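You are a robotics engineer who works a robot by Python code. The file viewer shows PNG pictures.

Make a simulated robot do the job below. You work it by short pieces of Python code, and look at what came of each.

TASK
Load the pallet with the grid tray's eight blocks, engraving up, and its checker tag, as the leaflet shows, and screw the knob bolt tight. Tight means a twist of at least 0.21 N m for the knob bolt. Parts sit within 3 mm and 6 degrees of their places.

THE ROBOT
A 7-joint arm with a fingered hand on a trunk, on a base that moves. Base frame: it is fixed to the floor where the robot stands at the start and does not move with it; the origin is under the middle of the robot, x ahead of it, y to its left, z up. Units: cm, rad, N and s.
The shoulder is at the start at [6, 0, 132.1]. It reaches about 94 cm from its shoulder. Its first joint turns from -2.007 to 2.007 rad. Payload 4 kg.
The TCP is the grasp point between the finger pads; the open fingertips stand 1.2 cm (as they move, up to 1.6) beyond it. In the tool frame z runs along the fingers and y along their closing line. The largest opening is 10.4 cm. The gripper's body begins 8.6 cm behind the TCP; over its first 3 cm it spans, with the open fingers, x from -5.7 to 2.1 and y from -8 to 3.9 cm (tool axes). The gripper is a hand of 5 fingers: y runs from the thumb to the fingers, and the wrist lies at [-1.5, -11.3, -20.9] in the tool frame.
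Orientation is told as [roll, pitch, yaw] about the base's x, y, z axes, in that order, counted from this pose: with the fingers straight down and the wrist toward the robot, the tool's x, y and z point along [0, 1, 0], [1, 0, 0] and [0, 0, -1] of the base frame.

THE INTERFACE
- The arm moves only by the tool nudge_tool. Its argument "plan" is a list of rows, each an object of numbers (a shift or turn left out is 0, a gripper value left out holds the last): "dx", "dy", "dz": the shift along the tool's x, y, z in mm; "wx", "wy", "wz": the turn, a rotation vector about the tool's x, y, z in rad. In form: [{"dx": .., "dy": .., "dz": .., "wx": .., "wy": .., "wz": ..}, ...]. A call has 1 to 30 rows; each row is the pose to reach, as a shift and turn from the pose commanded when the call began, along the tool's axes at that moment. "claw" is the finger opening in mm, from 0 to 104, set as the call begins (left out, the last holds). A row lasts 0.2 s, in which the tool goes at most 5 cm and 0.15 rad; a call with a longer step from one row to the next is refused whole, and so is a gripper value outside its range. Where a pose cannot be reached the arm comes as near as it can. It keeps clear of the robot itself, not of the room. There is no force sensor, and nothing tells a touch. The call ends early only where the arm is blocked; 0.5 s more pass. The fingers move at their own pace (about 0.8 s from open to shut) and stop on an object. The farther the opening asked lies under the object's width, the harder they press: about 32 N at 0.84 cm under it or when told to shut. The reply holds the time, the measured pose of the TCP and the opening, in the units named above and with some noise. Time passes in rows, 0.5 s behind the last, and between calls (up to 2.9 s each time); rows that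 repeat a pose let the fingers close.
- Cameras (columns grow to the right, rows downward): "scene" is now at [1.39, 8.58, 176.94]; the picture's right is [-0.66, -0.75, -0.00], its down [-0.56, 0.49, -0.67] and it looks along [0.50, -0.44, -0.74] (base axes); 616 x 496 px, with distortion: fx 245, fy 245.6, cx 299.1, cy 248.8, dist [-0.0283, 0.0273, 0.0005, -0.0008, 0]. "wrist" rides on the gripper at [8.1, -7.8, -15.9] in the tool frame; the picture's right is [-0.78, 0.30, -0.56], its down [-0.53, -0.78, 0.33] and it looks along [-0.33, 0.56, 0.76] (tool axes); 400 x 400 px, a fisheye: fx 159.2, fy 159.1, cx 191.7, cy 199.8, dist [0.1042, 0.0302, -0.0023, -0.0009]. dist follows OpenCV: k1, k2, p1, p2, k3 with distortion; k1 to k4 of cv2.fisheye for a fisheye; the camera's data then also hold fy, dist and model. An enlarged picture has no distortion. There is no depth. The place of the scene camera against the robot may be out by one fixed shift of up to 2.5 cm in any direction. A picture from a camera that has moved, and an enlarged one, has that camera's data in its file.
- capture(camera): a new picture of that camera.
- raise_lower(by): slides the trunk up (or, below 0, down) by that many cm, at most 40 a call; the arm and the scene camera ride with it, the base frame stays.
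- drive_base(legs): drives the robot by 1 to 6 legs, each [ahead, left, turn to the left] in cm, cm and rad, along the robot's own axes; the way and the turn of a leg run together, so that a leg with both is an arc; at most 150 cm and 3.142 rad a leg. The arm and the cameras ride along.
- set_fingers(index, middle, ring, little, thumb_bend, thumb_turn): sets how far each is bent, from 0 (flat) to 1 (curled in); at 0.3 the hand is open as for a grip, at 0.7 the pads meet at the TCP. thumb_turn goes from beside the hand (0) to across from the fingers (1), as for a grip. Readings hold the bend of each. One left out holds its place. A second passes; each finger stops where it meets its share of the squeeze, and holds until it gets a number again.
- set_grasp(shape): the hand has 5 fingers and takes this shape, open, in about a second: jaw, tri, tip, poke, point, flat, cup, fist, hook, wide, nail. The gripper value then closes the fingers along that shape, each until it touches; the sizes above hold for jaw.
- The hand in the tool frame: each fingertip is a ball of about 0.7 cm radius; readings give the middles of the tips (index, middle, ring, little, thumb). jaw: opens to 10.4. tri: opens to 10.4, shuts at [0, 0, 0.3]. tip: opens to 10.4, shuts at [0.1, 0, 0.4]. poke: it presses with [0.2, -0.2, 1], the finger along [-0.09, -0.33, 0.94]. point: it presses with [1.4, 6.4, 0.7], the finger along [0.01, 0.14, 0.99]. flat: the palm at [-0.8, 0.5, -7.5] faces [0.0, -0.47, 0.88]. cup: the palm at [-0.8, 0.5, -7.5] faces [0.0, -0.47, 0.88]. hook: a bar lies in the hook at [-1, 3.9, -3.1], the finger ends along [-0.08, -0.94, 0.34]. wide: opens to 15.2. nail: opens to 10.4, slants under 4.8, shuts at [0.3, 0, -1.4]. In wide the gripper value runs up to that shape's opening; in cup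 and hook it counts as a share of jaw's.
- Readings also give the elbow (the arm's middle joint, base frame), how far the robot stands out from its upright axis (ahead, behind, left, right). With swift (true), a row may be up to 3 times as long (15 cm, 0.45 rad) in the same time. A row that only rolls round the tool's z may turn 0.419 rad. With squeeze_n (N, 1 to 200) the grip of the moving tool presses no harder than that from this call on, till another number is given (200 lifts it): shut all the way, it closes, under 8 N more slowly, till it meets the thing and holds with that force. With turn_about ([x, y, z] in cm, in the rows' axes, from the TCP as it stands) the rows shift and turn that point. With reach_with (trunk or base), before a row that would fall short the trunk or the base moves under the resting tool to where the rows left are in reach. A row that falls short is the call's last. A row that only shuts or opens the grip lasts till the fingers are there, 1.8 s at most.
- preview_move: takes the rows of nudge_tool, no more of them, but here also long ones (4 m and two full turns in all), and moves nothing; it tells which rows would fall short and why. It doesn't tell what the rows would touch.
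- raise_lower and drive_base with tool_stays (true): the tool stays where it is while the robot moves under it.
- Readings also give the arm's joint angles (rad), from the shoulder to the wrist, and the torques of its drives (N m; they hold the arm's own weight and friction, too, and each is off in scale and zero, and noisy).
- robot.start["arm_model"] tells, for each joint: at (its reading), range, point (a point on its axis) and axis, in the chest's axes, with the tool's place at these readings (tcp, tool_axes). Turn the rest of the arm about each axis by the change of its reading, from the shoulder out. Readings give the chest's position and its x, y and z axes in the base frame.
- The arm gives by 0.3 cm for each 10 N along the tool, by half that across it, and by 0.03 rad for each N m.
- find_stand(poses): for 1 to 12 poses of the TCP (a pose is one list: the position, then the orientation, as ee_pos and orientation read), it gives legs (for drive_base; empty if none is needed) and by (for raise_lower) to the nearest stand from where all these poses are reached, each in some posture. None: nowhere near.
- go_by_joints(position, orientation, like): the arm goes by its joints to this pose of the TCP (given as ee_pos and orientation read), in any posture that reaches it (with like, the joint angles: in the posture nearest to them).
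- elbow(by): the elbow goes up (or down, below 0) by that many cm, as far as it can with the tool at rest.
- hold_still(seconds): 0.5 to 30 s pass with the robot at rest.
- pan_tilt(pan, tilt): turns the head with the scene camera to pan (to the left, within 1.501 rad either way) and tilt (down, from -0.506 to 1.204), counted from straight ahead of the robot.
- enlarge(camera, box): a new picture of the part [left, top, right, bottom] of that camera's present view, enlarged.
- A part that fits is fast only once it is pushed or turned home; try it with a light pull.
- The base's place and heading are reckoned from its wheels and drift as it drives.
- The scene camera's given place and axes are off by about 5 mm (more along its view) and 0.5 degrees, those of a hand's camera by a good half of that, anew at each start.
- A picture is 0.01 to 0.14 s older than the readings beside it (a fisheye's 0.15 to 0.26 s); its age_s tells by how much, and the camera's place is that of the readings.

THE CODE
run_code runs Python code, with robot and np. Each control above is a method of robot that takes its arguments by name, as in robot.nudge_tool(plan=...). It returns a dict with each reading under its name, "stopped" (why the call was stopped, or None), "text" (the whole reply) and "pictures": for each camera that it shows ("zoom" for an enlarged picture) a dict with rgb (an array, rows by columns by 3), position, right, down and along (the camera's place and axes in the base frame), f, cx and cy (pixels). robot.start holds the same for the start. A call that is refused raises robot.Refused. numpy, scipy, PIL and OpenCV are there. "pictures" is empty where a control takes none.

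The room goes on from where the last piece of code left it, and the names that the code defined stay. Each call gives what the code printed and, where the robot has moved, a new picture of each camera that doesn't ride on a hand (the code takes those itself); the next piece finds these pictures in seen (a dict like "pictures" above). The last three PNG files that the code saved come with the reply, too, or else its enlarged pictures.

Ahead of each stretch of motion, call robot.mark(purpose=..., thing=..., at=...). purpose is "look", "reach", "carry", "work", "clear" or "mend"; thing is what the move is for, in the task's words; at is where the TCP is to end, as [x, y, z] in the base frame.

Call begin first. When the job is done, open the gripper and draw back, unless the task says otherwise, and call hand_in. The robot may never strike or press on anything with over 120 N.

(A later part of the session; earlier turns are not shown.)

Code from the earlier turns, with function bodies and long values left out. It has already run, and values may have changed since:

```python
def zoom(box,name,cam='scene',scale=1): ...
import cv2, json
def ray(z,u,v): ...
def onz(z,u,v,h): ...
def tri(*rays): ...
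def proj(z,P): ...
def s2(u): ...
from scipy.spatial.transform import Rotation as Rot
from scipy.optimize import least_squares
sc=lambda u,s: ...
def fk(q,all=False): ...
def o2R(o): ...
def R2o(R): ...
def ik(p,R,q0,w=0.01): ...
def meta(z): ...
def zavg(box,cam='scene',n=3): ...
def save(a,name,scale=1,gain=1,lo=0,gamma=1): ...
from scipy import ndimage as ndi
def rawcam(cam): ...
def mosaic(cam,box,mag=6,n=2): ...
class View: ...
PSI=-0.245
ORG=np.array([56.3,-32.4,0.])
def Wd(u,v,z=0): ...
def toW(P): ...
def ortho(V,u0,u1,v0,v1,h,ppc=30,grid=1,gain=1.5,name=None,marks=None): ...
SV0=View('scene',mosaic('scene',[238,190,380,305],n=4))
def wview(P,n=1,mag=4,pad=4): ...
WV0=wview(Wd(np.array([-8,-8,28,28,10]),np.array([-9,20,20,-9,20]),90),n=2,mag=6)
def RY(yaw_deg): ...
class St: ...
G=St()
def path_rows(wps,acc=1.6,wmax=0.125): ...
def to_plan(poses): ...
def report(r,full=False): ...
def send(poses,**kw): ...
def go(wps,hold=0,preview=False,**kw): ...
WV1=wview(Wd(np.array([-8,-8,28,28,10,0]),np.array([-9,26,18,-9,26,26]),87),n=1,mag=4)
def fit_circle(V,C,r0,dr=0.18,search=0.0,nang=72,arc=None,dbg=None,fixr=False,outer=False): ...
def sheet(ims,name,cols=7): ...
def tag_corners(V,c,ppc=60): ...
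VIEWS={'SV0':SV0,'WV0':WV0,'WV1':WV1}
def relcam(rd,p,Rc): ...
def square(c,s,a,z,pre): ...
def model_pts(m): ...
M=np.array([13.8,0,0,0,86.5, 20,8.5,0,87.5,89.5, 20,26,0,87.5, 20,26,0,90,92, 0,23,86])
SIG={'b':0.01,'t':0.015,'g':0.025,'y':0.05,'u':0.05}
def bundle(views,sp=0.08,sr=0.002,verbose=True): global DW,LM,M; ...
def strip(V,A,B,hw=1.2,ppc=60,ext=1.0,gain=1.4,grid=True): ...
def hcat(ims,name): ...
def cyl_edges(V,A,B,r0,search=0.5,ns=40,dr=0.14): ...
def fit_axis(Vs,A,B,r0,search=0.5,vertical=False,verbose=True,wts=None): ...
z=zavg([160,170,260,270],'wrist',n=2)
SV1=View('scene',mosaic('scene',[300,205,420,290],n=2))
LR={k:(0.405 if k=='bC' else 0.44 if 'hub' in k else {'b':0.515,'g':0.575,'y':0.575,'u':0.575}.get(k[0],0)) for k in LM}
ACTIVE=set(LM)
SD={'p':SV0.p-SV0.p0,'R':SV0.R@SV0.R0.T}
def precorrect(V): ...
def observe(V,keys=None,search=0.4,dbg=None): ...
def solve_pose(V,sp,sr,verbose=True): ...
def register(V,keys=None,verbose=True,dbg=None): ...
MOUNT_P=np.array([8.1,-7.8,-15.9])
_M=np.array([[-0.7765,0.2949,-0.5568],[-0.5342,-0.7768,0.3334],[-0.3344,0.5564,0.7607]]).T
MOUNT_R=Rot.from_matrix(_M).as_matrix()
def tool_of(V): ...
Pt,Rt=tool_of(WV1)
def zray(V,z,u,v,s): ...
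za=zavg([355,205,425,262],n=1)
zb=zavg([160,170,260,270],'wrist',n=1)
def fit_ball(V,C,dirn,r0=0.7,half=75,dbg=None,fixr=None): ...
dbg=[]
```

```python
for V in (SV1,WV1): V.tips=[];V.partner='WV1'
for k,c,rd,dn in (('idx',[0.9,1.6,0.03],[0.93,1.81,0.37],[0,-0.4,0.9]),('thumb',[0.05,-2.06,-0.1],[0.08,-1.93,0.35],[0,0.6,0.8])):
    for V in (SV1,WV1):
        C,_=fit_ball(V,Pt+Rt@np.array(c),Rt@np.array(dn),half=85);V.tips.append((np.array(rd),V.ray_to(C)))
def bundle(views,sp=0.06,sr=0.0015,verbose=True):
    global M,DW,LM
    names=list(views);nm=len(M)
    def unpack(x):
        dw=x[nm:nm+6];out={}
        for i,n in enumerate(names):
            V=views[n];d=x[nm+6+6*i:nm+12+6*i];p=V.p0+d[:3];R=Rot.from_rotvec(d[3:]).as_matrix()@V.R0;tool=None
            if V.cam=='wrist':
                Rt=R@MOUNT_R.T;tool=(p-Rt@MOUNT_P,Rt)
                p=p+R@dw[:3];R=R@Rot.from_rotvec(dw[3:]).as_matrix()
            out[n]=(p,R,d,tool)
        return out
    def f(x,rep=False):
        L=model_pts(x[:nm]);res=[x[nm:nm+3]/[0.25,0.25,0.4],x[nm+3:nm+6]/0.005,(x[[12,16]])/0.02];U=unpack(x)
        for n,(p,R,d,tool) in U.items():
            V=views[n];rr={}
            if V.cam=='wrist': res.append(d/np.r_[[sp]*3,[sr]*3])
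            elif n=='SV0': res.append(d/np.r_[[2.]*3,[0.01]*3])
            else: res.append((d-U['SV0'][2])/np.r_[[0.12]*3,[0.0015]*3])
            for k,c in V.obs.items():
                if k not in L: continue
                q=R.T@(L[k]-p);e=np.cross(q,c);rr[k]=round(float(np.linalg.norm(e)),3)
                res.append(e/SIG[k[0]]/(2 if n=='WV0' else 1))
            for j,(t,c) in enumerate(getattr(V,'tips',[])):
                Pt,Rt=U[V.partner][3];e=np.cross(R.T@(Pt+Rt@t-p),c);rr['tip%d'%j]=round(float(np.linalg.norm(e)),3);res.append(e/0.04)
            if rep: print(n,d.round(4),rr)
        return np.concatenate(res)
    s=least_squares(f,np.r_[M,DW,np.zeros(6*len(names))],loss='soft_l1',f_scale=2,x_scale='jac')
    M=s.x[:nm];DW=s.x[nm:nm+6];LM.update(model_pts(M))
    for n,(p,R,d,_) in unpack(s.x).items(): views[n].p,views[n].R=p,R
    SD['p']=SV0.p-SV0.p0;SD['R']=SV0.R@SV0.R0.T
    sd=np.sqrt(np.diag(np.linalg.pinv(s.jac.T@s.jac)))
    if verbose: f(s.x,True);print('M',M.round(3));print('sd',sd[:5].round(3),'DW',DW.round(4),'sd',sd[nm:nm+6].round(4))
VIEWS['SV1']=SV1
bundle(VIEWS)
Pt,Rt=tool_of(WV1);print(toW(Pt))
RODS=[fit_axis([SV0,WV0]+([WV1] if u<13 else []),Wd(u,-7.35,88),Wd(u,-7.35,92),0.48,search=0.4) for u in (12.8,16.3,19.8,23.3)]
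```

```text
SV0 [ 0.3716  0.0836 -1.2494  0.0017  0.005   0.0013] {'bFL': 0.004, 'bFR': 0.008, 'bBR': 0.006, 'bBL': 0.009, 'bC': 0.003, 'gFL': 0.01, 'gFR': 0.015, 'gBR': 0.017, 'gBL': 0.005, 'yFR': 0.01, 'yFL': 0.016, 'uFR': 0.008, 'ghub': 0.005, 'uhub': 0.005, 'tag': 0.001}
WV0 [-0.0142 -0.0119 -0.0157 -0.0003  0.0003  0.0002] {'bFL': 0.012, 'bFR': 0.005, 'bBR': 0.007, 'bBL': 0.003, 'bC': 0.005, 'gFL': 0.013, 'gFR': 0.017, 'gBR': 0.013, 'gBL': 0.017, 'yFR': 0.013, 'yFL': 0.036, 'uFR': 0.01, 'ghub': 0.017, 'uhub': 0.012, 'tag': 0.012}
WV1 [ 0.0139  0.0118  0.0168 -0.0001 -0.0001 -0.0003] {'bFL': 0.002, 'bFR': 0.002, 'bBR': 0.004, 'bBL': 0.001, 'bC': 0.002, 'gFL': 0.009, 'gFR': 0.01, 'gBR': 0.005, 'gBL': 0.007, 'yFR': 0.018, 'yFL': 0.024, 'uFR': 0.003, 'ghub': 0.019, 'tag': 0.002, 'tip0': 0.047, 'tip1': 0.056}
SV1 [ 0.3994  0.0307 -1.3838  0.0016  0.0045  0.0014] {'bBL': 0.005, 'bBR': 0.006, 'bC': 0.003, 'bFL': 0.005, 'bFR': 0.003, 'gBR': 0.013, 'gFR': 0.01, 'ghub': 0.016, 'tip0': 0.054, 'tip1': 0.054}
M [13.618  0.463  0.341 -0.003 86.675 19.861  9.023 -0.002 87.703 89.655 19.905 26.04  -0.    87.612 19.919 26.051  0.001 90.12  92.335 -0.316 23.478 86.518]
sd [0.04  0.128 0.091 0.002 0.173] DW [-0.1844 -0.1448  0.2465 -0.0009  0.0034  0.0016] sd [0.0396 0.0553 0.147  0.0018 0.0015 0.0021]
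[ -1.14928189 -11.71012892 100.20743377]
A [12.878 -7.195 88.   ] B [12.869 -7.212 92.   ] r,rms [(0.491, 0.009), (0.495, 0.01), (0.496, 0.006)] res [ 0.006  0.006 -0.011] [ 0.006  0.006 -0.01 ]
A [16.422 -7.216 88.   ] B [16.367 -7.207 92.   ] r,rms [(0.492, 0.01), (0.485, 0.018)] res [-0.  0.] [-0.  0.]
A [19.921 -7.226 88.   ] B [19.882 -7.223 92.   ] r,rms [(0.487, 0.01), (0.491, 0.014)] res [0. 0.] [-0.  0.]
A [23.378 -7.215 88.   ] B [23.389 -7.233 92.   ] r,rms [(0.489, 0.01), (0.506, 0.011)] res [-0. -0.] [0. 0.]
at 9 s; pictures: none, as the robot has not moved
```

```python
def set_off(V,verbose=True):
    Pt,Rt=tool_of(V);G.Pt,G.Rt=Pt,Rt;G.off=Pt-G.P;G.roff=Rt@G.R.T
    if verbose: print('tool W',toW(Pt).round(3),'off W',(toW(Pt)-toW(G.P)).round(3),'rot off',Rot.from_matrix(G.roff).as_rotvec().round(4))
set_off(WV1)
def aim(P,R,sp=4,bl=0): return (np.array(P,float)-G.off,G.roff.T@R,sp,bl)
def tcp_for(Pobj,R,local): return np.array(Pobj,float)-R@np.array(local,float)
R=RY(55);Pg=tcp_for(Wd(12.87,-7.205,92.0),R,[0.03,0.15,0])
robot.mark(purpose='reach',thing='first rod',at=Pg.round(1).tolist())
r=go([aim(Pg+[0,0,6.5],R,4,3),aim(Pg+[0,0,3.0],R,2)],claw=18)
def look(pts=None,keys=None,mag=4,n=1,verbose=True,near=True):
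    if pts is None: pts=[LM[k] for k in (keys or ACTIVE) if k[0] in 'bg']
    w=rawcam('wrist');q=proj(w,np.array(pts).reshape(-1,3));q=q[np.hypot(q[:,0]-191.7,q[:,1]-199.8)<190]
    box=[q[:,0].min()-8,q[:,1].min()-8,q[:,0].max()+8,q[:,1].max()+8]
    T=mosaic('wrist',box,mag,n)
    if near: T+=[zavg([150,190,217,257],'wrist',2)]
    V=View('wrist',T);V.cmd=(G.P.copy(),G.R.copy());V.read=G.last;V.raw=w
    register(V,keys,verbose=verbose);set_off(V,verbose);return V
def slook(box=[296,205,385,295],keys=None,n=2,verbose=True):
    V=View('scene',mosaic('scene',box,6,n));register(V,keys,verbose=verbose);return V
WV2=look();SV2=slook()
save(WV2.T[-1]['rgb'],'a.png',2,gain=1.4);save(SV2.T[0]['rgb'],'b.png',1.6,gain=1.6)
```

```text
tool W [ -1.149 -11.71  100.207] off W [-0.149  0.29   0.207] rot off [ 0.006   0.0022 -0.0033]
t 11.3 W [12.94 -7.43 94.95] read-cmd(W) [-0.02  0.2   0.16] rot [ 0.003  0.004 -0.003] w 1.77 stopped None
  tips [[0.97, 1.64, 0.35], [-0.97, 1.61, 0.39], [0.08, -1.81, 0.26]] q [0.613, 1.201, 0.333, 0.984, 0.41, 0.941, -1.703] chest z 122.06
wrist reg [-0.091   0.1085  0.0473  0.0022  0.0001  0.0005] {'bBL': 0.008, 'bBR': 0.004, 'bC': 0.004, 'bFL': 0.001, 'gBL': 0.003, 'gFL': 0.008, 'gFR': 0.016, 'ghub': 0.029, 'uBR': 0.021, 'yBR': 0.025, 'yFR': 0.007}
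tool W [12.846 -7.382 95.025] off W [-0.112  0.253  0.233] rot off [ 0.003   0.0053 -0.0019]
scene reg [ 0.0291 -0.0686 -0.0647  0.0003 -0.0003 -0.0001] {'bBL': 0.004, 'bBR': 0.003, 'bC': 0.0, 'bFL': 0.006, 'bFR': 0.002, 'gBR': 0.006, 'gFL': 0.007, 'gFR': 0.005, 'ghub': 0.013}
at 11 s; pictures: scene, a.png, b.png
```

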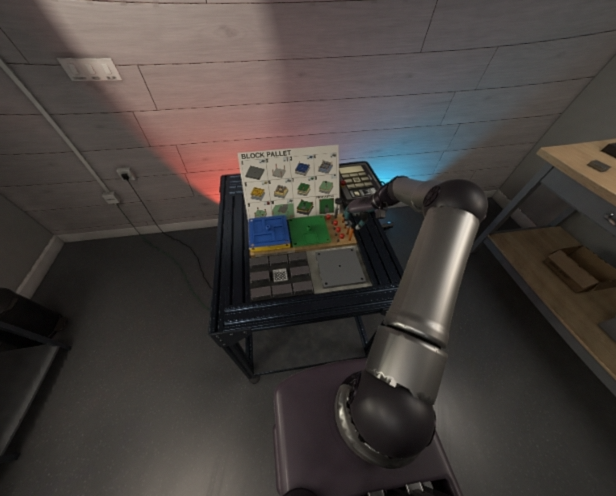

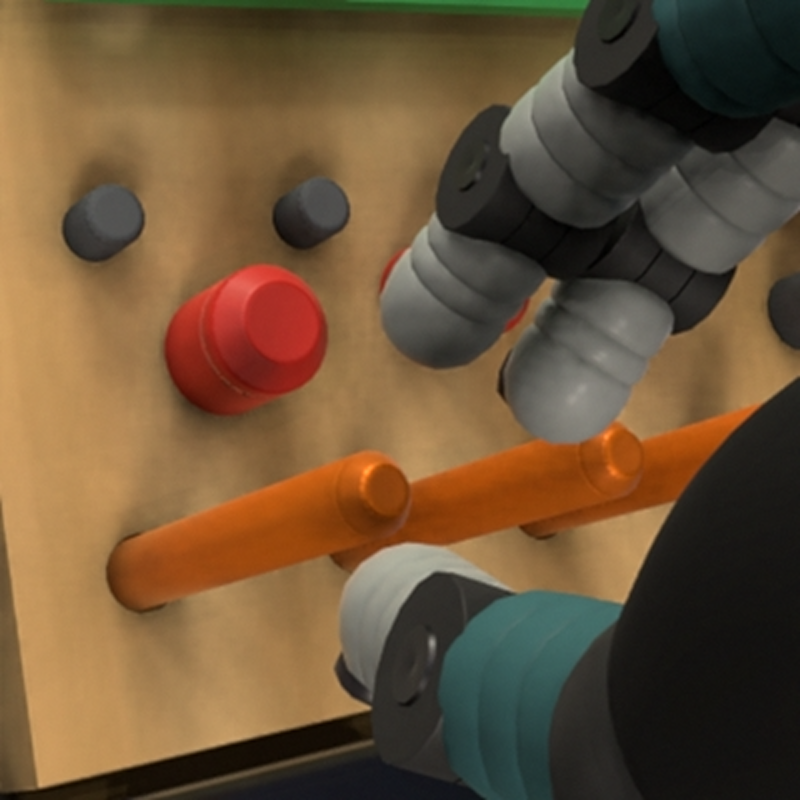

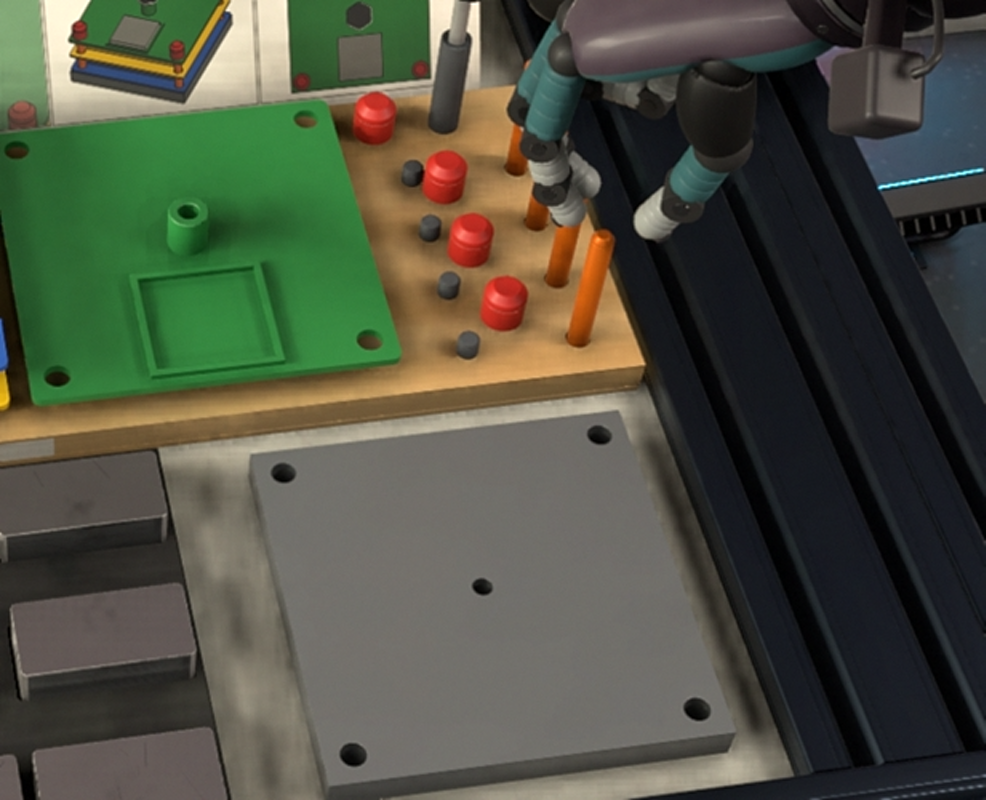

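```python
VIEWS['WV2']=WV2;VIEWS['SV2']=SV2
bundle(VIEWS,verbose=False);print(M.round(3),DW.round(4));set_off(WV2)
A,B=fit_axis([SV2,WV2,WV1,WV0],Wd(12.87,-7.2,88),Wd(12.87,-7.2,91.5),0.49,search=0.3)
o=[fit_circle(V,np.r_[B[:2],93.05],0.3,search=0.15,dr=0.08) for V in (WV2,)];print(toW(o[0][0]),o[0][1:])
R=RY(55);Pg=tcp_for(np.r_[B[:2],92.0],R,[0.03,0.15,0])
r=go([aim(Pg,R,1.2)])
r=send([(G.P,G.R)],claw=0,squeeze_n=15)
z=zavg([150,190,217,257],'wrist',1);save(z['rgb'],'a.png',2,gain=1.4)
z=zavg([320,195,380,250],n=1);save(z['rgb'],'b.png',1.5,gain=1.6)
```

```text
[13.645  0.599  0.303 -0.005 86.553 20.055  8.967 -0.004 87.574 89.534 20.136 26.012 -0.003 87.473 20.156 26.023 -0.002 89.989 92.208 -0.138 23.484 86.391] [-0.1804 -0.1509  0.3036 -0.0019  0.0038  0.003 ]
tool W [12.929 -7.457 95.006] off W [-0.028  0.178  0.214] rot off [ 0.0018  0.0053 -0.0022]
A [13.006 -7.285 88.   ] B [13.002 -7.292 91.5  ] r,rms [(0.487, 0.008), (0.496, 0.002), (0.497, 0.007), (0.497, 0.011)] res [ 0.004 -0.017  0.005  0.009] [ 0.005 -0.006 -0.005  0.007]
[12.94171723 -7.31784882 93.05      ] (np.float64(0.2883107768231435), 0.0035006194405461377, 1.0)
t 12.4 W [12.92 -7.5  91.97] read-cmd(W) [-0.04  0.11  0.18] rot [ 0.006 -0.001 -0.002] w 1.77 stopped None
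  tips [[0.97, 1.64, 0.35], [-0.97, 1.61, 0.39], [0.08, -1.81, 0.26]] q [0.62, 1.264, 0.344, 0.96, 0.412, 0.915, -1.737] chest z 122.06
t 13.6 W [12.92 -7.49 91.94] read-cmd(W) [-0.05  0.12  0.15] rot [ 0.005 -0.003 -0.002] w 0.19 stopped None
  tips [[1.0, 0.61, 0.37], [-0.92, 0.72, 0.3], [0.04, -0.59, 0.19]] q [0.62, 1.264, 0.346, 0.96, 0.414, 0.913, -1.738] chest z 122.06
at 14 s; pictures: scene, a.png, b.png
```

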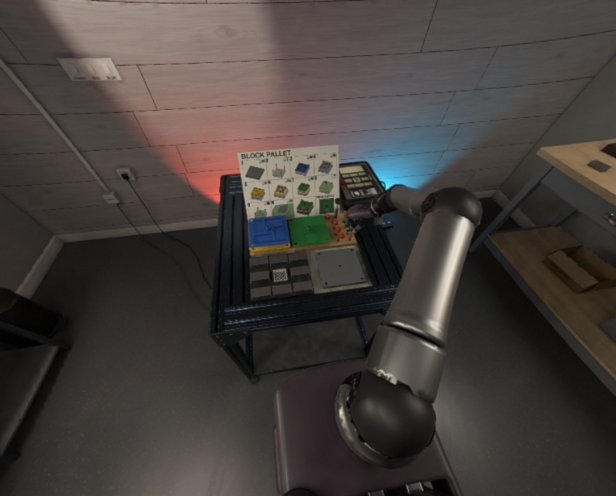

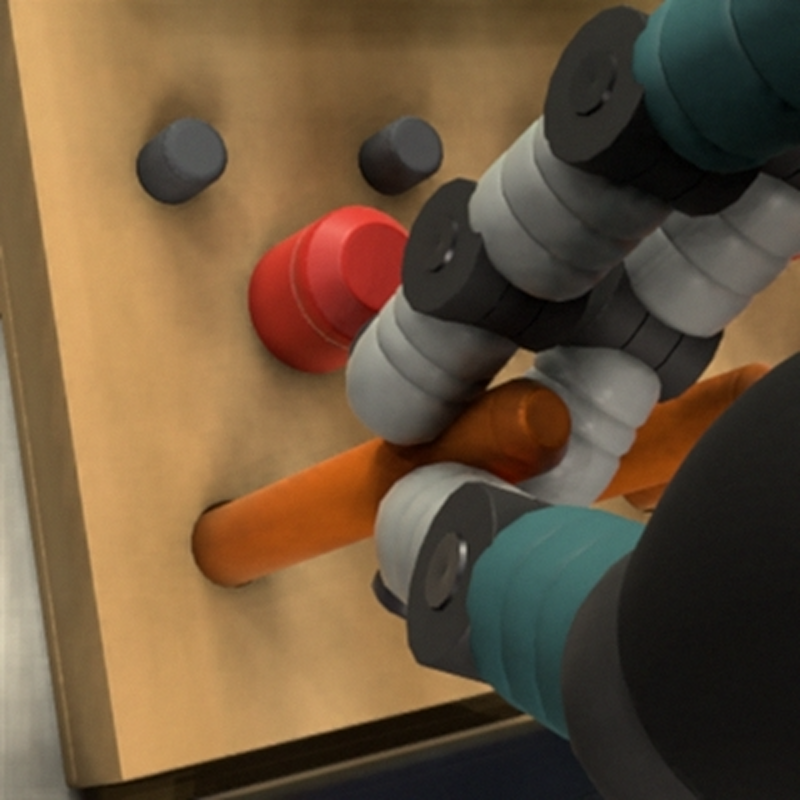

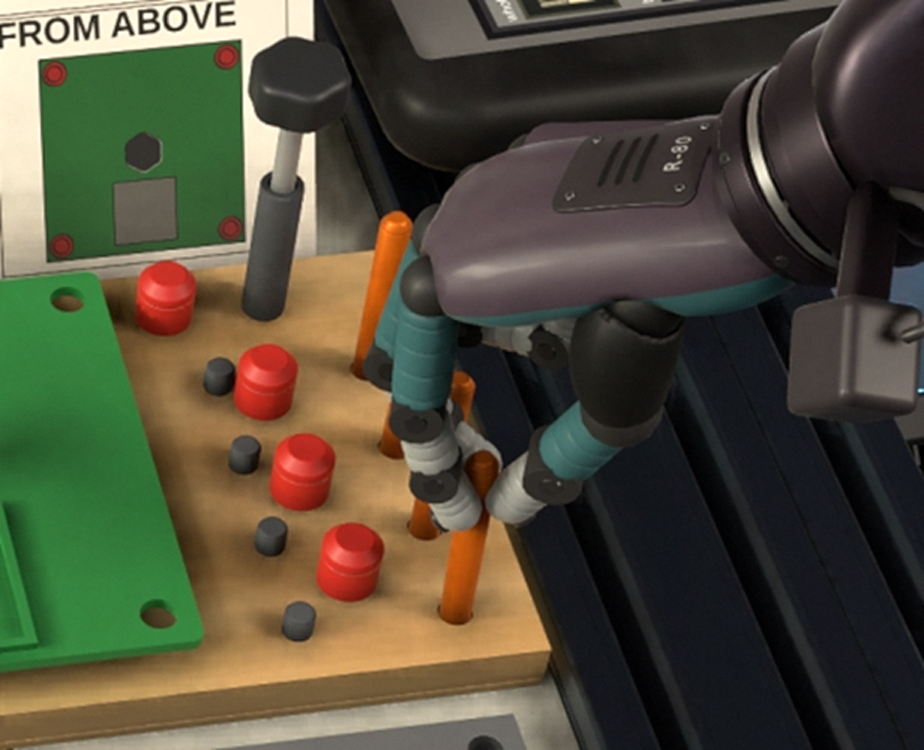

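```python
WV3=look();SV3=slook()
A,B=fit_axis([SV3,WV3],Wd(13.0,-7.28,87),Wd(13.0,-7.28,90.2),0.49,search=0.45)
d=(B-A)/np.linalg.norm(B-A);print('tilt',toW(ORG+d).round(4))
Pm=A+d*(G.Pt[2]-0.3-A[2])/d[2];print('rod at tips in tool',(G.Rt.T@(Pm-G.Pt)).round(3))
hcat([strip(V,A-d,A+d*6.5,ppc=80,hw=2.0) for V in (SV3,WV3)],'a.png')
print(G.last['bend'])
```

```text
wrist reg [ 0.044   0.0889 -0.0686 -0.0004 -0.0018  0.0008] {'bBL': 0.007, 'bBR': 0.003, 'bC': 0.002, 'bFL': 0.006, 'gBL': 0.027, 'gFL': 0.019, 'gFR': 0.014, 'ghub': 0.008, 'tag': 0.022, 'uBR': 0.018, 'uFR': 0.014, 'yBR': 0.039, 'yFR': 0.015}
tool W [13.016 -7.477 91.975] off W [0.047 0.133 0.189] rot off [ 0.0034 -0.0022 -0.0023]
scene reg [ 0.0238 -0.0487 -0.0489  0.0003 -0.0002 -0.0001] {'bBL': 0.002, 'bBR': 0.001, 'bC': 0.002, 'bFL': 0.005, 'bFR': 0.003, 'gBR': 0.008, 'gFL': 0.004, 'gFR': 0.005, 'ghub': 0.008}
A [13.097 -7.292 87.   ] B [13.202 -7.203 90.2  ] r,rms [(0.481, 0.011), (0.503, 0.003)] res [-0.  0.] [ 0. -0.]
tilt [0.0326 0.0278 0.9991]
rod at tips in tool [-0.01   0.39   0.303]
[0.7, 0.7, 0.97, 0.98, 0.69, 1.0]
at 14 s; pictures: a.png
```

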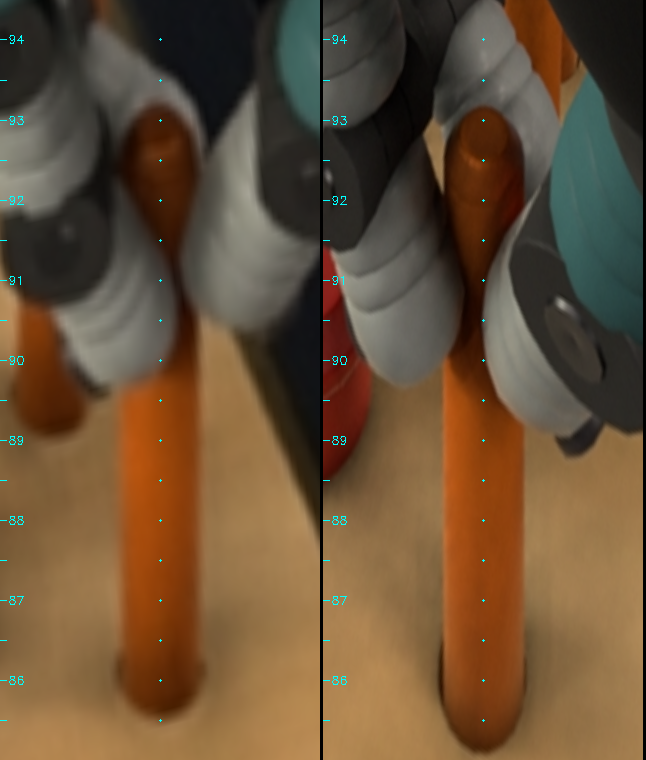

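```python
def held_from(A,B):
    d=(B-A)/np.linalg.norm(B-A);return G.Rt.T@(A-G.Pt),G.Rt.T@d
def upright(R,dl):
    """smallest turn of R that makes the tool-frame direction dl point up"""
    d=R@dl;ax=np.cross(d,[0,0,1.]);n=np.linalg.norm(ax)
    return R if n<1e-9 else Rot.from_rotvec(ax/n*np.arcsin(n)).as_matrix()@R
a_l,d_l=held_from(A,B);bot_l=a_l-d_l*2.0   # guess: foot 2 cm under z=87
R=upright(RY(65),d_l);H=LM['bFR']
Ph=tcp_for(H+[0,0,1.5],R,bot_l)
robot.mark(purpose='carry',thing='first rod',at=(Ph-[0,0,2.7]).round(1).tolist())
r=go([(G.P+[0,0,1.8],G.R,1.2,0),(G.P+[0,0,5],G.R,2.5,2.0),aim(Ph+[0,0,1.2],R,4,1.0),aim(Ph,R,1.5)])
WV4=look();SV4=slook(box=[300,225,385,300])
Pb=G.Pt+G.Rt@bot_l;dd=G.Rt@d_l
A,B=fit_axis([SV4,WV4],Pb+dd*1.2,Pb+dd*5.0,0.49,search=0.5)
d=(B-A)/np.linalg.norm(B-A);print('tilt',toW(ORG+d).round(4))
hcat([strip(V,A-d*1.5,A+d*7,ppc=75,hw=2.0) for V in (SV4,WV4)],'a.png')
```

```text
t 16.1 W [-6.64 -6.99 95.04] read-cmd(W) [-0.16 -0.01  0.21] rot [ 0.006 -0.001 -0.002] w 0.06 stopped None
  tips [[0.92, 0.57, 0.44], [-1.05, 0.28, 0.26], [-0.02, -0.17, 0.17]] q [0.995, 0.937, 0.461, 1.674, 0.431, 0.806, -2.155] chest z 122.09
wrist reg [-0.0064  0.0896 -0.0155  0.0003 -0.0007 -0.0017] {'bBL': 0.012, 'bFL': 0.004, 'bFR': 0.008, 'gFL': 0.019, 'yFR': 0.023}
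tool W [-6.636 -6.931 95.052] off W [-0.149  0.05   0.225] rot off [ 0.0051  0.0003 -0.0021]
scene reg [-0.0068 -0.0512 -0.0258  0.0003 -0.0002  0.0001] {'bBL': 0.003, 'bBR': 0.005, 'bC': 0.001, 'bFL': 0.003, 'bFR': 0.001, 'gFL': 0.007, 'gFR': 0.003, 'ghub': 0.023}
A [-6.268 -7.07  89.289] B [-6.304 -6.434 93.089] r,rms [(0.513, 0.011), (0.496, 0.003)] res [-0.  0.] [0. 0.]
tilt [-0.0093  0.165   0.9862]
at 16 s; pictures: scene, a.png
```

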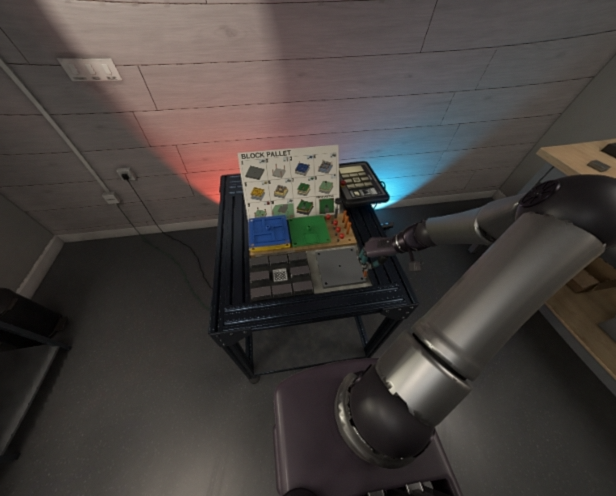

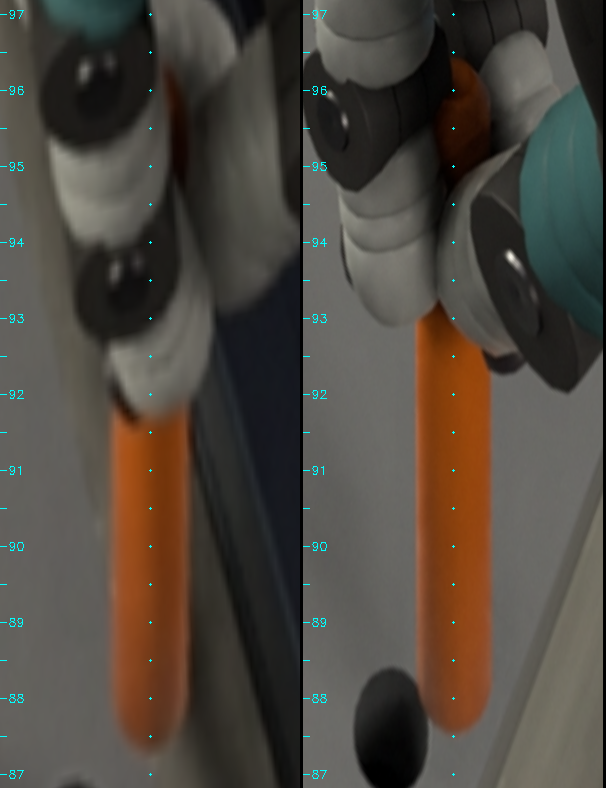

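```python
from scipy.spatial import ConvexHull
def revolve(prof,n=72):
    a=np.linspace(0,2*np.pi,n,endpoint=False)
    return np.vstack([np.c_[r*np.cos(a),r*np.sin(a),np.full(n,z)] for r,z in prof])
def vframe(V,C):
    d=C-V.p;D=np.linalg.norm(d);d=d/D;e1=np.cross(d,[0,0,1.]);e1/=np.linalg.norm(e1);e2=np.cross(d,e1)
    return np.array([e1,e2,d]),D
def vproj(V,F,D,P):
    c=(P-V.p)@F.T;return D*c[...,:2]/c[...,2:3]
def vunproj(V,F,D,q): return V.p+q[...,0:1]*F[0]+q[...,1:2]*F[1]+D*F[2]
def outline(V,F,D,model,P,R,step=0.06):
    q=vproj(V,F,D,model@R.T+P);h=ConvexHull(q).vertices;a=h;b=np.roll(h,-1)
    seg=q[b]-q[a];l=np.linalg.norm(seg,axis=1);cl=np.r_[0,np.cumsum(l)];s=np.arange(0,cl[-1],step)
    i=np.searchsorted(cl,s,side='right')-1;t=((s-cl[i])/l[i])[:,None]
    return model[a[i]]*(1-t)+model[b[i]]*t,np.c_[seg[i,1],-seg[i,0]]/l[i,None]
def edge_search(V,F,D,q,n,w,feat=None,sm=0.018):
    ts=np.linspace(-w,w,int(2*w/0.008)//2*2+1);st=ts[1]-ts[0];tg=np.c_[-n[:,1],n[:,0]];im=0;ok=True
    for o in(-0.02,0,0.02):
        i_,k_=V.sample(vunproj(V,F,D,(q+o*tg)[:,None,:]+ts[None,:,None]*n[:,None,:]));im=im+i_/3;ok=ok&k_.all(1)
    if feat is None: g=np.linalg.norm(ndi.gaussian_filter1d(im,sm/st,axis=1,order=1),axis=-1)/st
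    else: g=-ndi.gaussian_filter1d(feat(im),sm/st,axis=1,order=1)/st
    k=np.argmax(g*(1-0.3*(ts/w)**2),1);ok&=(k>0)&(k<len(ts)-1);k=np.clip(k,1,len(ts)-2);i=np.arange(len(k))
    a,b,c=g[i,k-1],g[i,k],g[i,k+1]
    return ts[k]+st*np.clip(0.5*(a-c)/(a-2*b+c-1e-9),-1,1),np.maximum(b,0),ok
def fit_solid(Vs,model,P,R,mask=None,feat=None,prior=(5,5,5,1,1,1),ws=(0.5,0.25,0.12,0.08),name=None,wts=None,verbose=True,extra=None,box=None,ppc=70,gain=1.5,hull=True):
    """edges of a convex model (and extra segments) fitted to several views; P,R pose in the base frame"""
    P0,R0_=np.array(P,float),R.copy();x=np.zeros(6);pr=np.array(prior,float)
    pose=lambda x:(P0+x[:3],Rot.from_rotvec(x[3:]).as_matrix()@R0_)
    for w in ws:
        P,R=pose(x);data=[]
        for j,V in enumerate(Vs):
            F,D=vframe(V,P+R@model.mean(0));m,n=outline(V,F,D,model,P,R)
            if not hull: m,n=m[:0],n[:0]
            if extra is not None:
                em,et=extra;q0=vproj(V,F,D,em@R.T+P);tg=vproj(V,F,D,(em+0.01*et)@R.T+P)-q0;tg/=np.linalg.norm(tg,axis=1)[:,None]
                m=np.vstack([m,em]);n=np.vstack([n,np.c_[tg[:,1],-tg[:,0]]])
            if mask is not None: k=mask(m,j);m,n=m[k],n[k]
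            q=vproj(V,F,D,m@R.T+P);t,s,ok=edge_search(V,F,D,q,n,w,feat)
            wt=np.minimum(s/max(np.percentile(s,60),1e-6),1)*ok*(1 if wts is None else wts[j])
            data.append((V,F,D,m,n,q+t[:,None]*n,wt))
        def f(x,split=False):
            P,R=pose(x);o=[wt*((vproj(V,F,D,m@R.T+P)-e)*n).sum(1)/0.02 for V,F,D,m,n,e,wt in data]
            return o if split else np.concatenate(o+[x/pr])
        so=least_squares(f,x,loss='cauchy',f_scale=max(1,w*6),x_scale='jac');x=so.x
    P,R=pose(x)
    if verbose: print('fit W',toW(P).round(3),'up',toW(ORG+R[:,2]).round(4),'yaw %.2f'%np.degrees(np.arctan2(R[1,0],R[0,0])-PSI),'med res',[round(float(np.median(np.abs(o))*0.02),3) for o in f(x,True)],'inl',[round(float((np.abs(o)<1.5).mean()),2) for o in f(x,True)])
    if name:
        ims=[]
        for V,F,D,m,n,e,wt in data:
            qa=vproj(V,F,D,model@R.T+P);lo=qa.min(0)-(box or 1.0);hi=qa.max(0)+(box or 1.0)
            X,Y=np.meshgrid(np.arange(lo[0],hi[0],1/ppc),np.arange(lo[1],hi[1],1/ppc));im,_=V.sample(vunproj(V,F,D,np.stack([X,Y],-1)))
            im=np.clip(im*gain,0,255).astype(np.uint8).copy()
            for qq in (vproj(V,F,D,m@R.T+P)[::2]-lo)*ppc: cv2.circle(im,(int(qq[0]*16),int(qq[1]*16)),13,(0,255,255),-1,cv2.LINE_AA,4)
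            ims.append(im)
        hcat(ims,name)
    return P,R
def Rup(d):
    ax=np.cross([0,0,1.],d);n=np.linalg.norm(ax);return Rot.from_rotvec(ax/max(n,1e-12)*np.arcsin(n)).as_matrix()@Rot.from_euler('z',PSI).as_matrix()
orange=lambda im:im[...,0]-0.6*im[...,1]-0.4*im[...,2]
RL=8.0
ROD=revolve([(0.29,0),(0.49,0.25),(0.49,RL-0.25),(0.29,RL)])
Pr,Rr=fit_solid([SV4,WV4],ROD,A-d*1.3,Rup(d),mask=lambda m,j:m[:,2]<(3.6,4.8)[j],feat=orange,prior=(5,5,5,1,1,0.001),name='a.png')
a_l,d_l=held_from(Pr,Pr+Rr[:,2]);print(a_l,d_l,'at tips',a_l+d_l*(0.3-a_l[2])/d_l[2])
```

```text
fit W [-6.226 -7.28  87.965] up [-0.0229  0.1593  0.987 ] yaw 0.04 med res [0.014, 0.009] inl [1.0, 0.99]
[-0.43665645 -0.48351699  7.07695551] [ 0.07669803  0.18189642 -0.98032194] at tips [0.09355627 0.77393113 0.3       ]
at 16 s; pictures: a.png
```

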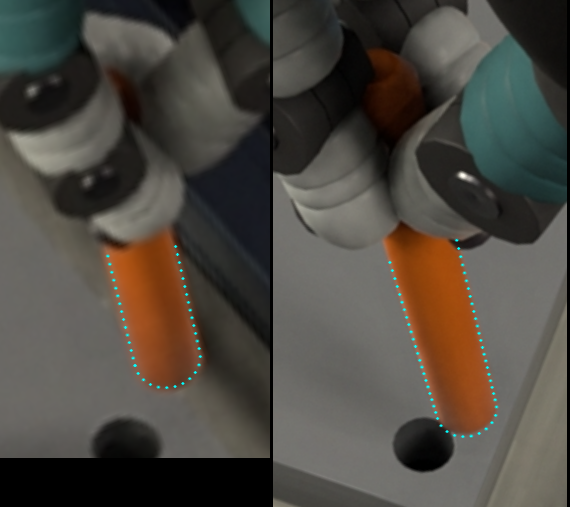

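```python
R=upright(G.Rt,d_l);H=LM['bFR']
r=go([aim(tcp_for(H+[0,0,0.45],R,a_l),R,1.5)])
def rodfit(SV,WV,a_l,d_l,lim=(3.6,4.8),name='a.png',zmin=-1):
    Pr,Rr=fit_solid([SV,WV],ROD,G.Pt+G.Rt@a_l,Rup(G.Rt@d_l),mask=lambda m,j:(m[:,2]<lim[j])&(m[:,2]>zmin),feat=orange,prior=(5,5,5 if zmin<0 else 0.01,1,1,0.001),name=name)
    a,d=held_from(Pr,Pr+Rr[:,2]);print(' in hand',a.round(3),d.round(3),'at tips',(a+d*(0.3-a[2])/d[2]).round(2));return Pr,Rr,a,d
WV5=look();SV5=slook(box=[300,225,385,300])
Pr,Rr,a_l,d_l=rodfit(SV5,WV5,a_l,d_l);print('foot - hole',(toW(Pr)-toW(H)).round(3))
```

```text
t 17.8 W [-6.44 -7.34 94.1 ] read-cmd(W) [-0.09 -0.02  0.26] rot [-0.001  0.001 -0.   ] w 0.04 stopped None
  tips [[0.73, 0.38, 0.32], [-1.01, 0.17, 0.1], [-0.02, -0.04, 0.0]] q [1.016, 1.049, 0.449, 1.553, 0.464, 0.965, -2.168] chest z 122.14
wrist reg [ 0.0016  0.0299  0.0111  0.0007 -0.0005 -0.0006] {'bFL': 0.001, 'bFR': 0.001, 'gFL': 0.006, 'yFR': 0.008}
tool W [-6.469 -7.234 93.976] off W [-0.117  0.088  0.139] rot off [-0.0006  0.0006 -0.0009]
scene reg [-0.0084 -0.0451 -0.0282  0.0003 -0.0002  0.    ] {'bBL': 0.004, 'bBR': 0.001, 'bC': 0.006, 'bFL': 0.005, 'bFR': 0.005, 'gFL': 0.007, 'gFR': 0.007, 'ghub': 0.021}
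fit W [-6.024 -6.559 87.392] up [-0.1855 -0.0817  0.9792] yaw -0.48 med res [0.014, 0.022] inl [0.74, 0.66]
 in hand [-0.605 -0.38   6.594] [ 0.206  0.023 -0.978] at tips [ 0.72 -0.23  0.3 ]
foot - hole [ 0.231 -0.072  0.839]
at 18 s; pictures: scene, a.png
```

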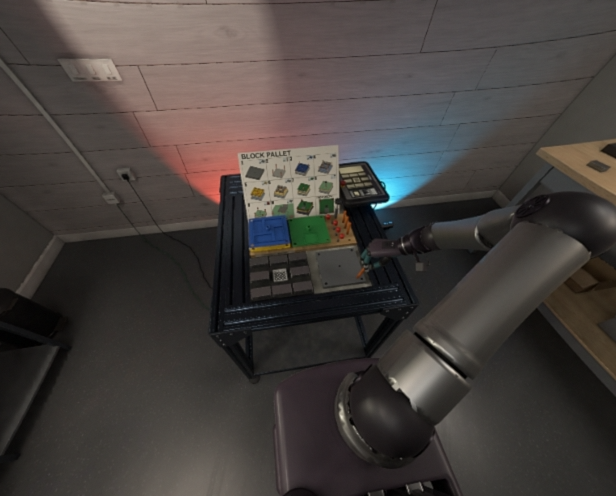

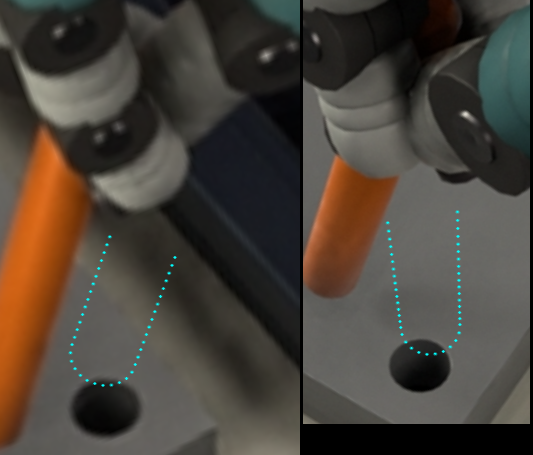

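```python
zA=zavg([335,235,395,290],n=2);save(zA['rgb'],'a.png',1.6,gain=1.7)
zB=zavg([130,165,230,265],'wrist',2);save(zB['rgb'],'b.png',2,gain=1.4)
print(G.last['text'])
```

```text
time: 17.8
ee_pos: [48.27, -37.96, 94.1]
orientation: [0.075, -0.178, 0.882]
width: 0.04
shape: tri
bend: [0.71, 0.72, 1.0, 1.0, 0.73, 1.0]
fingertips: [[0.73, 0.38, 0.32], [-1.01, 0.17, 0.1], [-2.45, -0.5, -6.47], [-3.68, -0.65, -6.97], [-0.02, -0.04, 0.0]]
joint angles: [1.016, 1.049, 0.449, 1.553, 0.464, 0.965, -2.168]
joint torques: [-0.96, -18.39, 3.03, -4.71, 0.28, 0.7, 0.12]
elbow: [21.63, -40.57, 139.72]
joints allow a turn about the tool's z of: [6.283, -2.094]
trunk travel left (down, up): [-80.1, 18.9]
robot x, y, heading: [6.79, -9.39, -0.246]
stands out: [53.7, 27.6, 27.6, 37.9]
chest position: [6.86, -9.99, 122.14]
chest axes: [[0.9694, -0.2455, -0.0013], [0.2455, 0.9694, 0.0007], [0.0011, -0.001, 1.0]]
head pan, tilt: [-0.148, 0.899]
at 18 s; pictures: a.png, b.png
```

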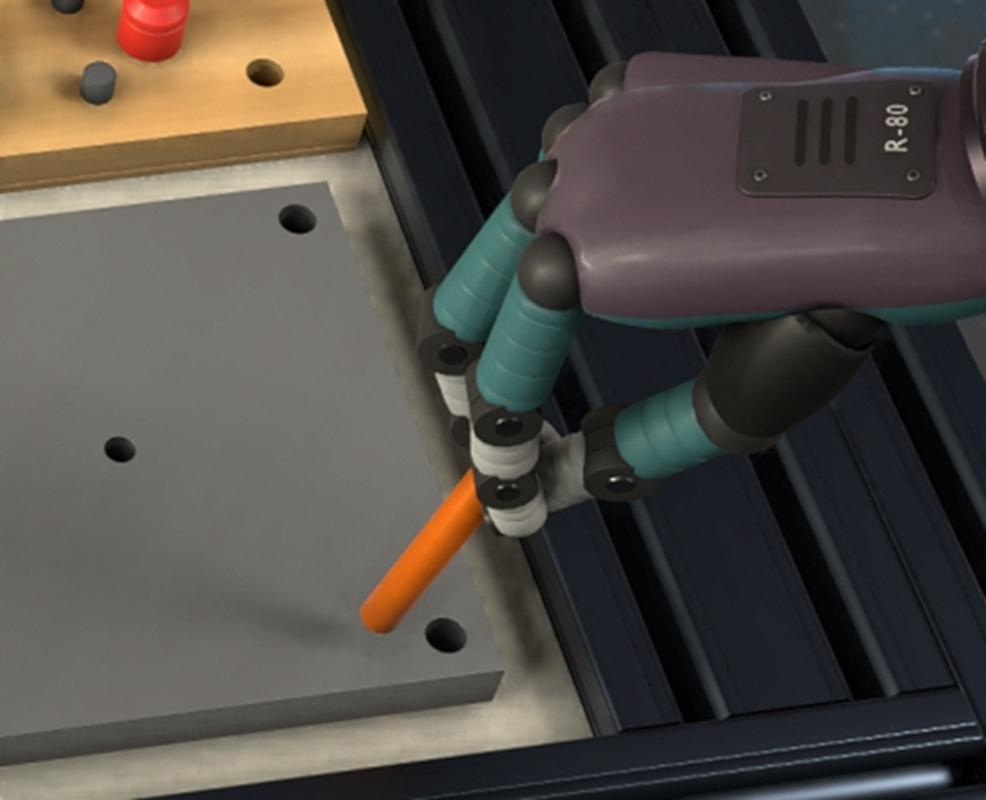

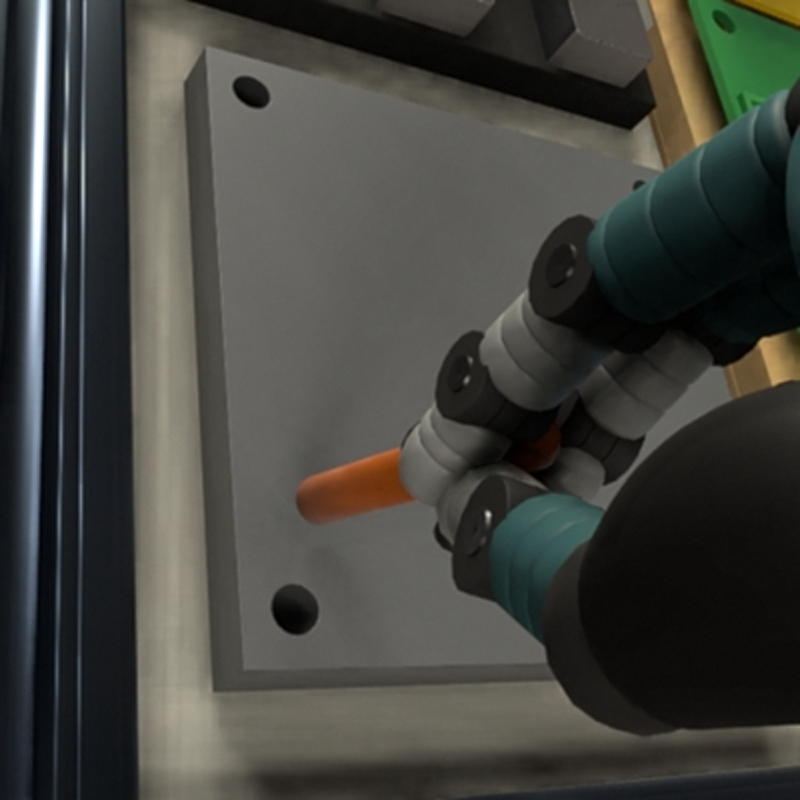

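```python
f0,_=tri(zray(SV5,zA,376,616,1.6),zray(WV5,zB,316,502,2));print(toW(f0),_)
top=G.Pt+G.Rt@np.array([0,0.8,-0.6]);d=(top-f0)/np.linalg.norm(top-f0)
WV5.T.append(zB)
Pr,Rr,a_l,d_l=rodfit(SV5,WV5,G.Rt.T@(f0-d*0.2-G.Pt),G.Rt.T@d,lim=(5.0,4.0))
print('top in tool',a_l+d_l*8)
```

```text
[-6.03454493 -4.55404756 87.52294138] [0.011119057577715943, 0.01111905757772346]
fit W [-6.067 -4.482 87.404] up [-0.0112 -0.2534  0.9673] yaw -0.09 med res [0.005, 0.005] inl [1.0, 1.0]
 in hand [0.3   1.45  6.981] [-0.024 -0.058 -0.998] at tips [0.14 1.06 0.3 ]
top in tool [ 0.10423541  0.98283721 -1.0029807 ]
at 18 s; pictures: a.png
```

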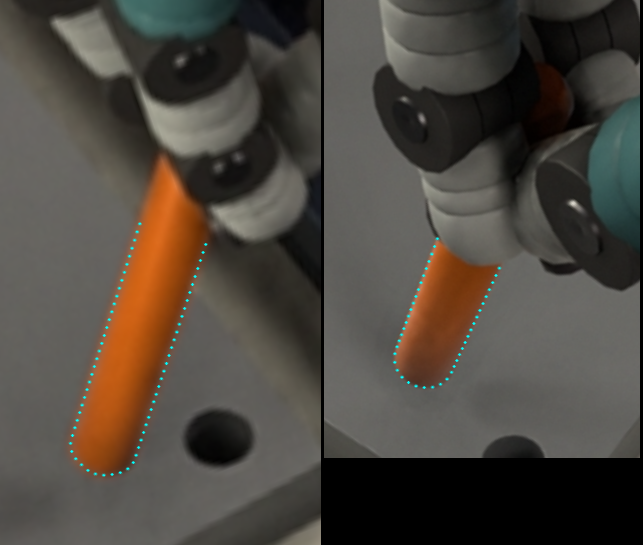

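```python
R=upright(G.Rt,d_l);H=LM['bFR']
robot.mark(purpose='mend',thing='first rod',at=tcp_for(H+[0,0,0.35],R,a_l).round(1).tolist())
r=go([aim(tcp_for(H+[0,0,0.35],R,a_l),R,2.5)])
WV6=look();SV6=slook(box=[300,225,385,300])
Pr,Rr,a_l,d_l=rodfit(SV6,WV6,a_l,d_l,lim=(5,4));print('foot - hole',(toW(Pr)-toW(H)).round(3))
```

```text
t 19.3 W [-6.43 -7.42 94.04] read-cmd(W) [0.03 0.15 0.22] rot [ 0.007 -0.001 -0.001] w 0.04 stopped None
  tips [[0.73, 0.38, 0.32], [-1.01, 0.17, 0.1], [-0.02, -0.04, 0.0]] q [0.916, 0.915, 0.4, 1.686, 0.408, 0.735, -2.114] chest z 122.14
wrist reg [-0.0158  0.0875 -0.0514  0.0032 -0.005  -0.0021] {'bBL': 0.001, 'bFL': 0.009, 'bFR': 0.009, 'gFL': 0.027}
tool W [-6.574 -7.28  94.083] off W [-0.111  0.292  0.26 ] rot off [ 0.0088 -0.004  -0.0022]
scene reg [-0.0291 -0.0397 -0.0241  0.0005 -0.0004  0.    ] {'bBL': 0.006, 'bBR': 0.008, 'bC': 0.004, 'bFL': 0.006, 'bFR': 0.006, 'gFL': 0.008, 'gFR': 0.006, 'ghub': 0.022}
fit W [-6.279 -6.149 87.06 ] up [-0.0003 -0.0196  0.9998] yaw -0.00 med res [0.006, 0.006] inl [1.0, 1.0]
 in hand [0.368 1.486 6.954] [-0.03  -0.066 -0.997] at tips [0.17 1.05 0.3 ]
foot - hole [-0.024  0.339  0.507]
at 19 s; pictures: scene, a.png
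```

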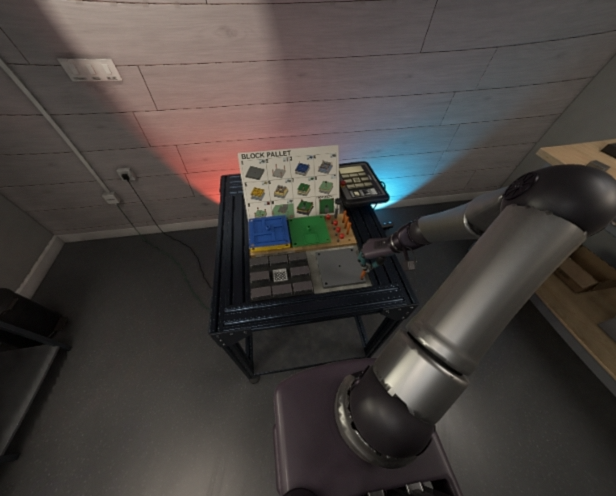

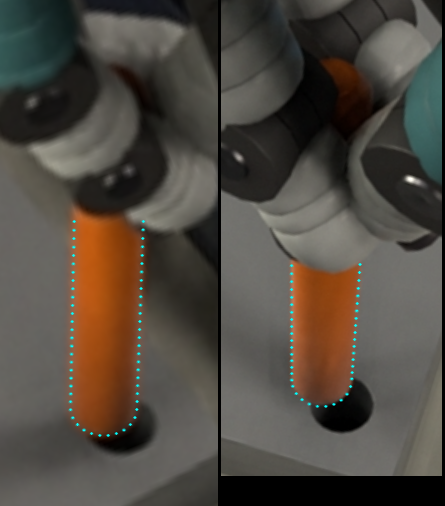

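```python
R=upright(G.Rt,d_l)
robot.mark(purpose='carry',thing='first rod',at=tcp_for(H+[0,0,-1.2],R,a_l).round(1).tolist())
r=go([aim(tcp_for(H+[0,0,0.15],R,a_l),R,1.0)])
WV7=look();SV7=slook(box=[300,225,385,300])
Pr,Rr,a_l,d_l=rodfit(SV7,WV7,a_l,d_l,lim=(5,4));print('foot - hole',(toW(Pr)-toW(H)).round(3))
```

```text
t 20.0 W [-6.57 -7.53 93.82] read-cmd(W) [-0.13  0.24  0.33] rot [ 0.008  0.002 -0.003] w 0.04 stopped None
  tips [[0.73, 0.38, 0.32], [-1.01, 0.17, 0.1], [-0.02, -0.04, 0.0]] q [0.904, 0.915, 0.391, 1.688, 0.4, 0.721, -2.108] chest z 122.14
wrist reg [-0.0581  0.0149  0.121   0.0021 -0.0008 -0.0018] {'bBL': 0.001, 'bFL': 0.003, 'gFL': 0.018, 'ghub': 0.017}
tool W [-6.558 -7.514 93.895] off W [-0.121  0.258  0.408] rot off [ 0.0091  0.0021 -0.0011]
scene reg [-0.0375 -0.0428 -0.0447  0.0003 -0.0005  0.    ] {'bBL': 0.004, 'bBR': 0.007, 'bC': 0.004, 'bFL': 0.006, 'bFR': 0.005, 'gFL': 0.008, 'gFR': 0.007, 'ghub': 0.022}
fit W [-6.264 -6.509 86.692] up [ 0.0031 -0.0007  1.    ] yaw -0.00 med res [0.007, 0.008] inl [1.0, 1.0]
 in hand [0.341 1.533 7.107] [-0.028 -0.069 -0.997] at tips [0.15 1.06 0.3 ]
foot - hole [-0.009 -0.022  0.14 ]
at 20 s; pictures: scene, a.png
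```

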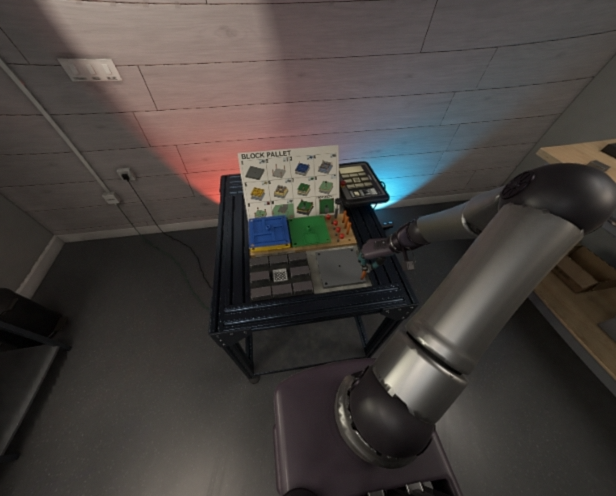

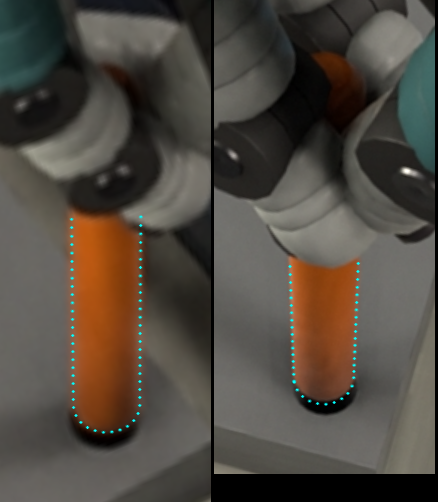

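```python
r=go([(G.P+[0,0,-1.4],G.R,0.4)])
WV8=look();SV8=slook(box=[300,225,385,300])
A,B=fit_axis([SV8,WV8],H+[0,0,0.8],H+[0,0,3.0],0.49,search=0.4);print(toW(H))
hcat([strip(V,H-[0,0,0.5],H+[0,0,7],ppc=70,hw=2.0) for V in (SV8,WV8)]+[strip(WV7,H-[0,0,0.5],H+[0,0,8],ppc=70,hw=2.0)],'a.png')
print(r['joint torques'],G.log[-2][2]['joint torques'])
```

```text
t 21.2 W [-6.52 -7.52 92.32] read-cmd(W) [-0.08  0.26  0.23] rot [ 0.008  0.002 -0.003] w 0.04 stopped None
  tips [[0.73, 0.38, 0.32], [-1.04, 0.24, 0.1], [-0.02, -0.04, 0.0]] q [0.904, 0.948, 0.391, 1.679, 0.396, 0.698, -2.121] chest z 122.14
wrist reg [-0.0313  0.1081  0.0937  0.002  -0.0012 -0.0005] {'bBL': 0.007, 'bFL': 0.006, 'bFR': 0.003, 'gFL': 0.013, 'ghub': 0.015}
tool W [-6.542 -7.519 92.559] off W [-0.106  0.253  0.472] rot off [ 0.0078  0.0029 -0.0012]
scene reg [-0.016  -0.0394 -0.0279  0.0002 -0.0002  0.    ] {'bBL': 0.004, 'bBR': 0.003, 'bC': 0.003, 'bFL': 0.005, 'gFL': 0.006, 'gFR': 0.006, 'ghub': 0.026}
A [-6.233 -6.462 87.353] B [-6.224 -6.483 89.553] r,rms [(0.47, 0.009), (0.499, 0.002)] res [-0.  0.] [0. 0.]
[-6.25530572 -6.48745114 86.55285002]
[-1.17, -16.74, 2.46, -5.15, 0.03, 0.46, 0.03] [-0.9, -16.55, 2.29, -4.87, -0.03, 0.42, 0.08]
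at 21 s; pictures: scene, a.png
```

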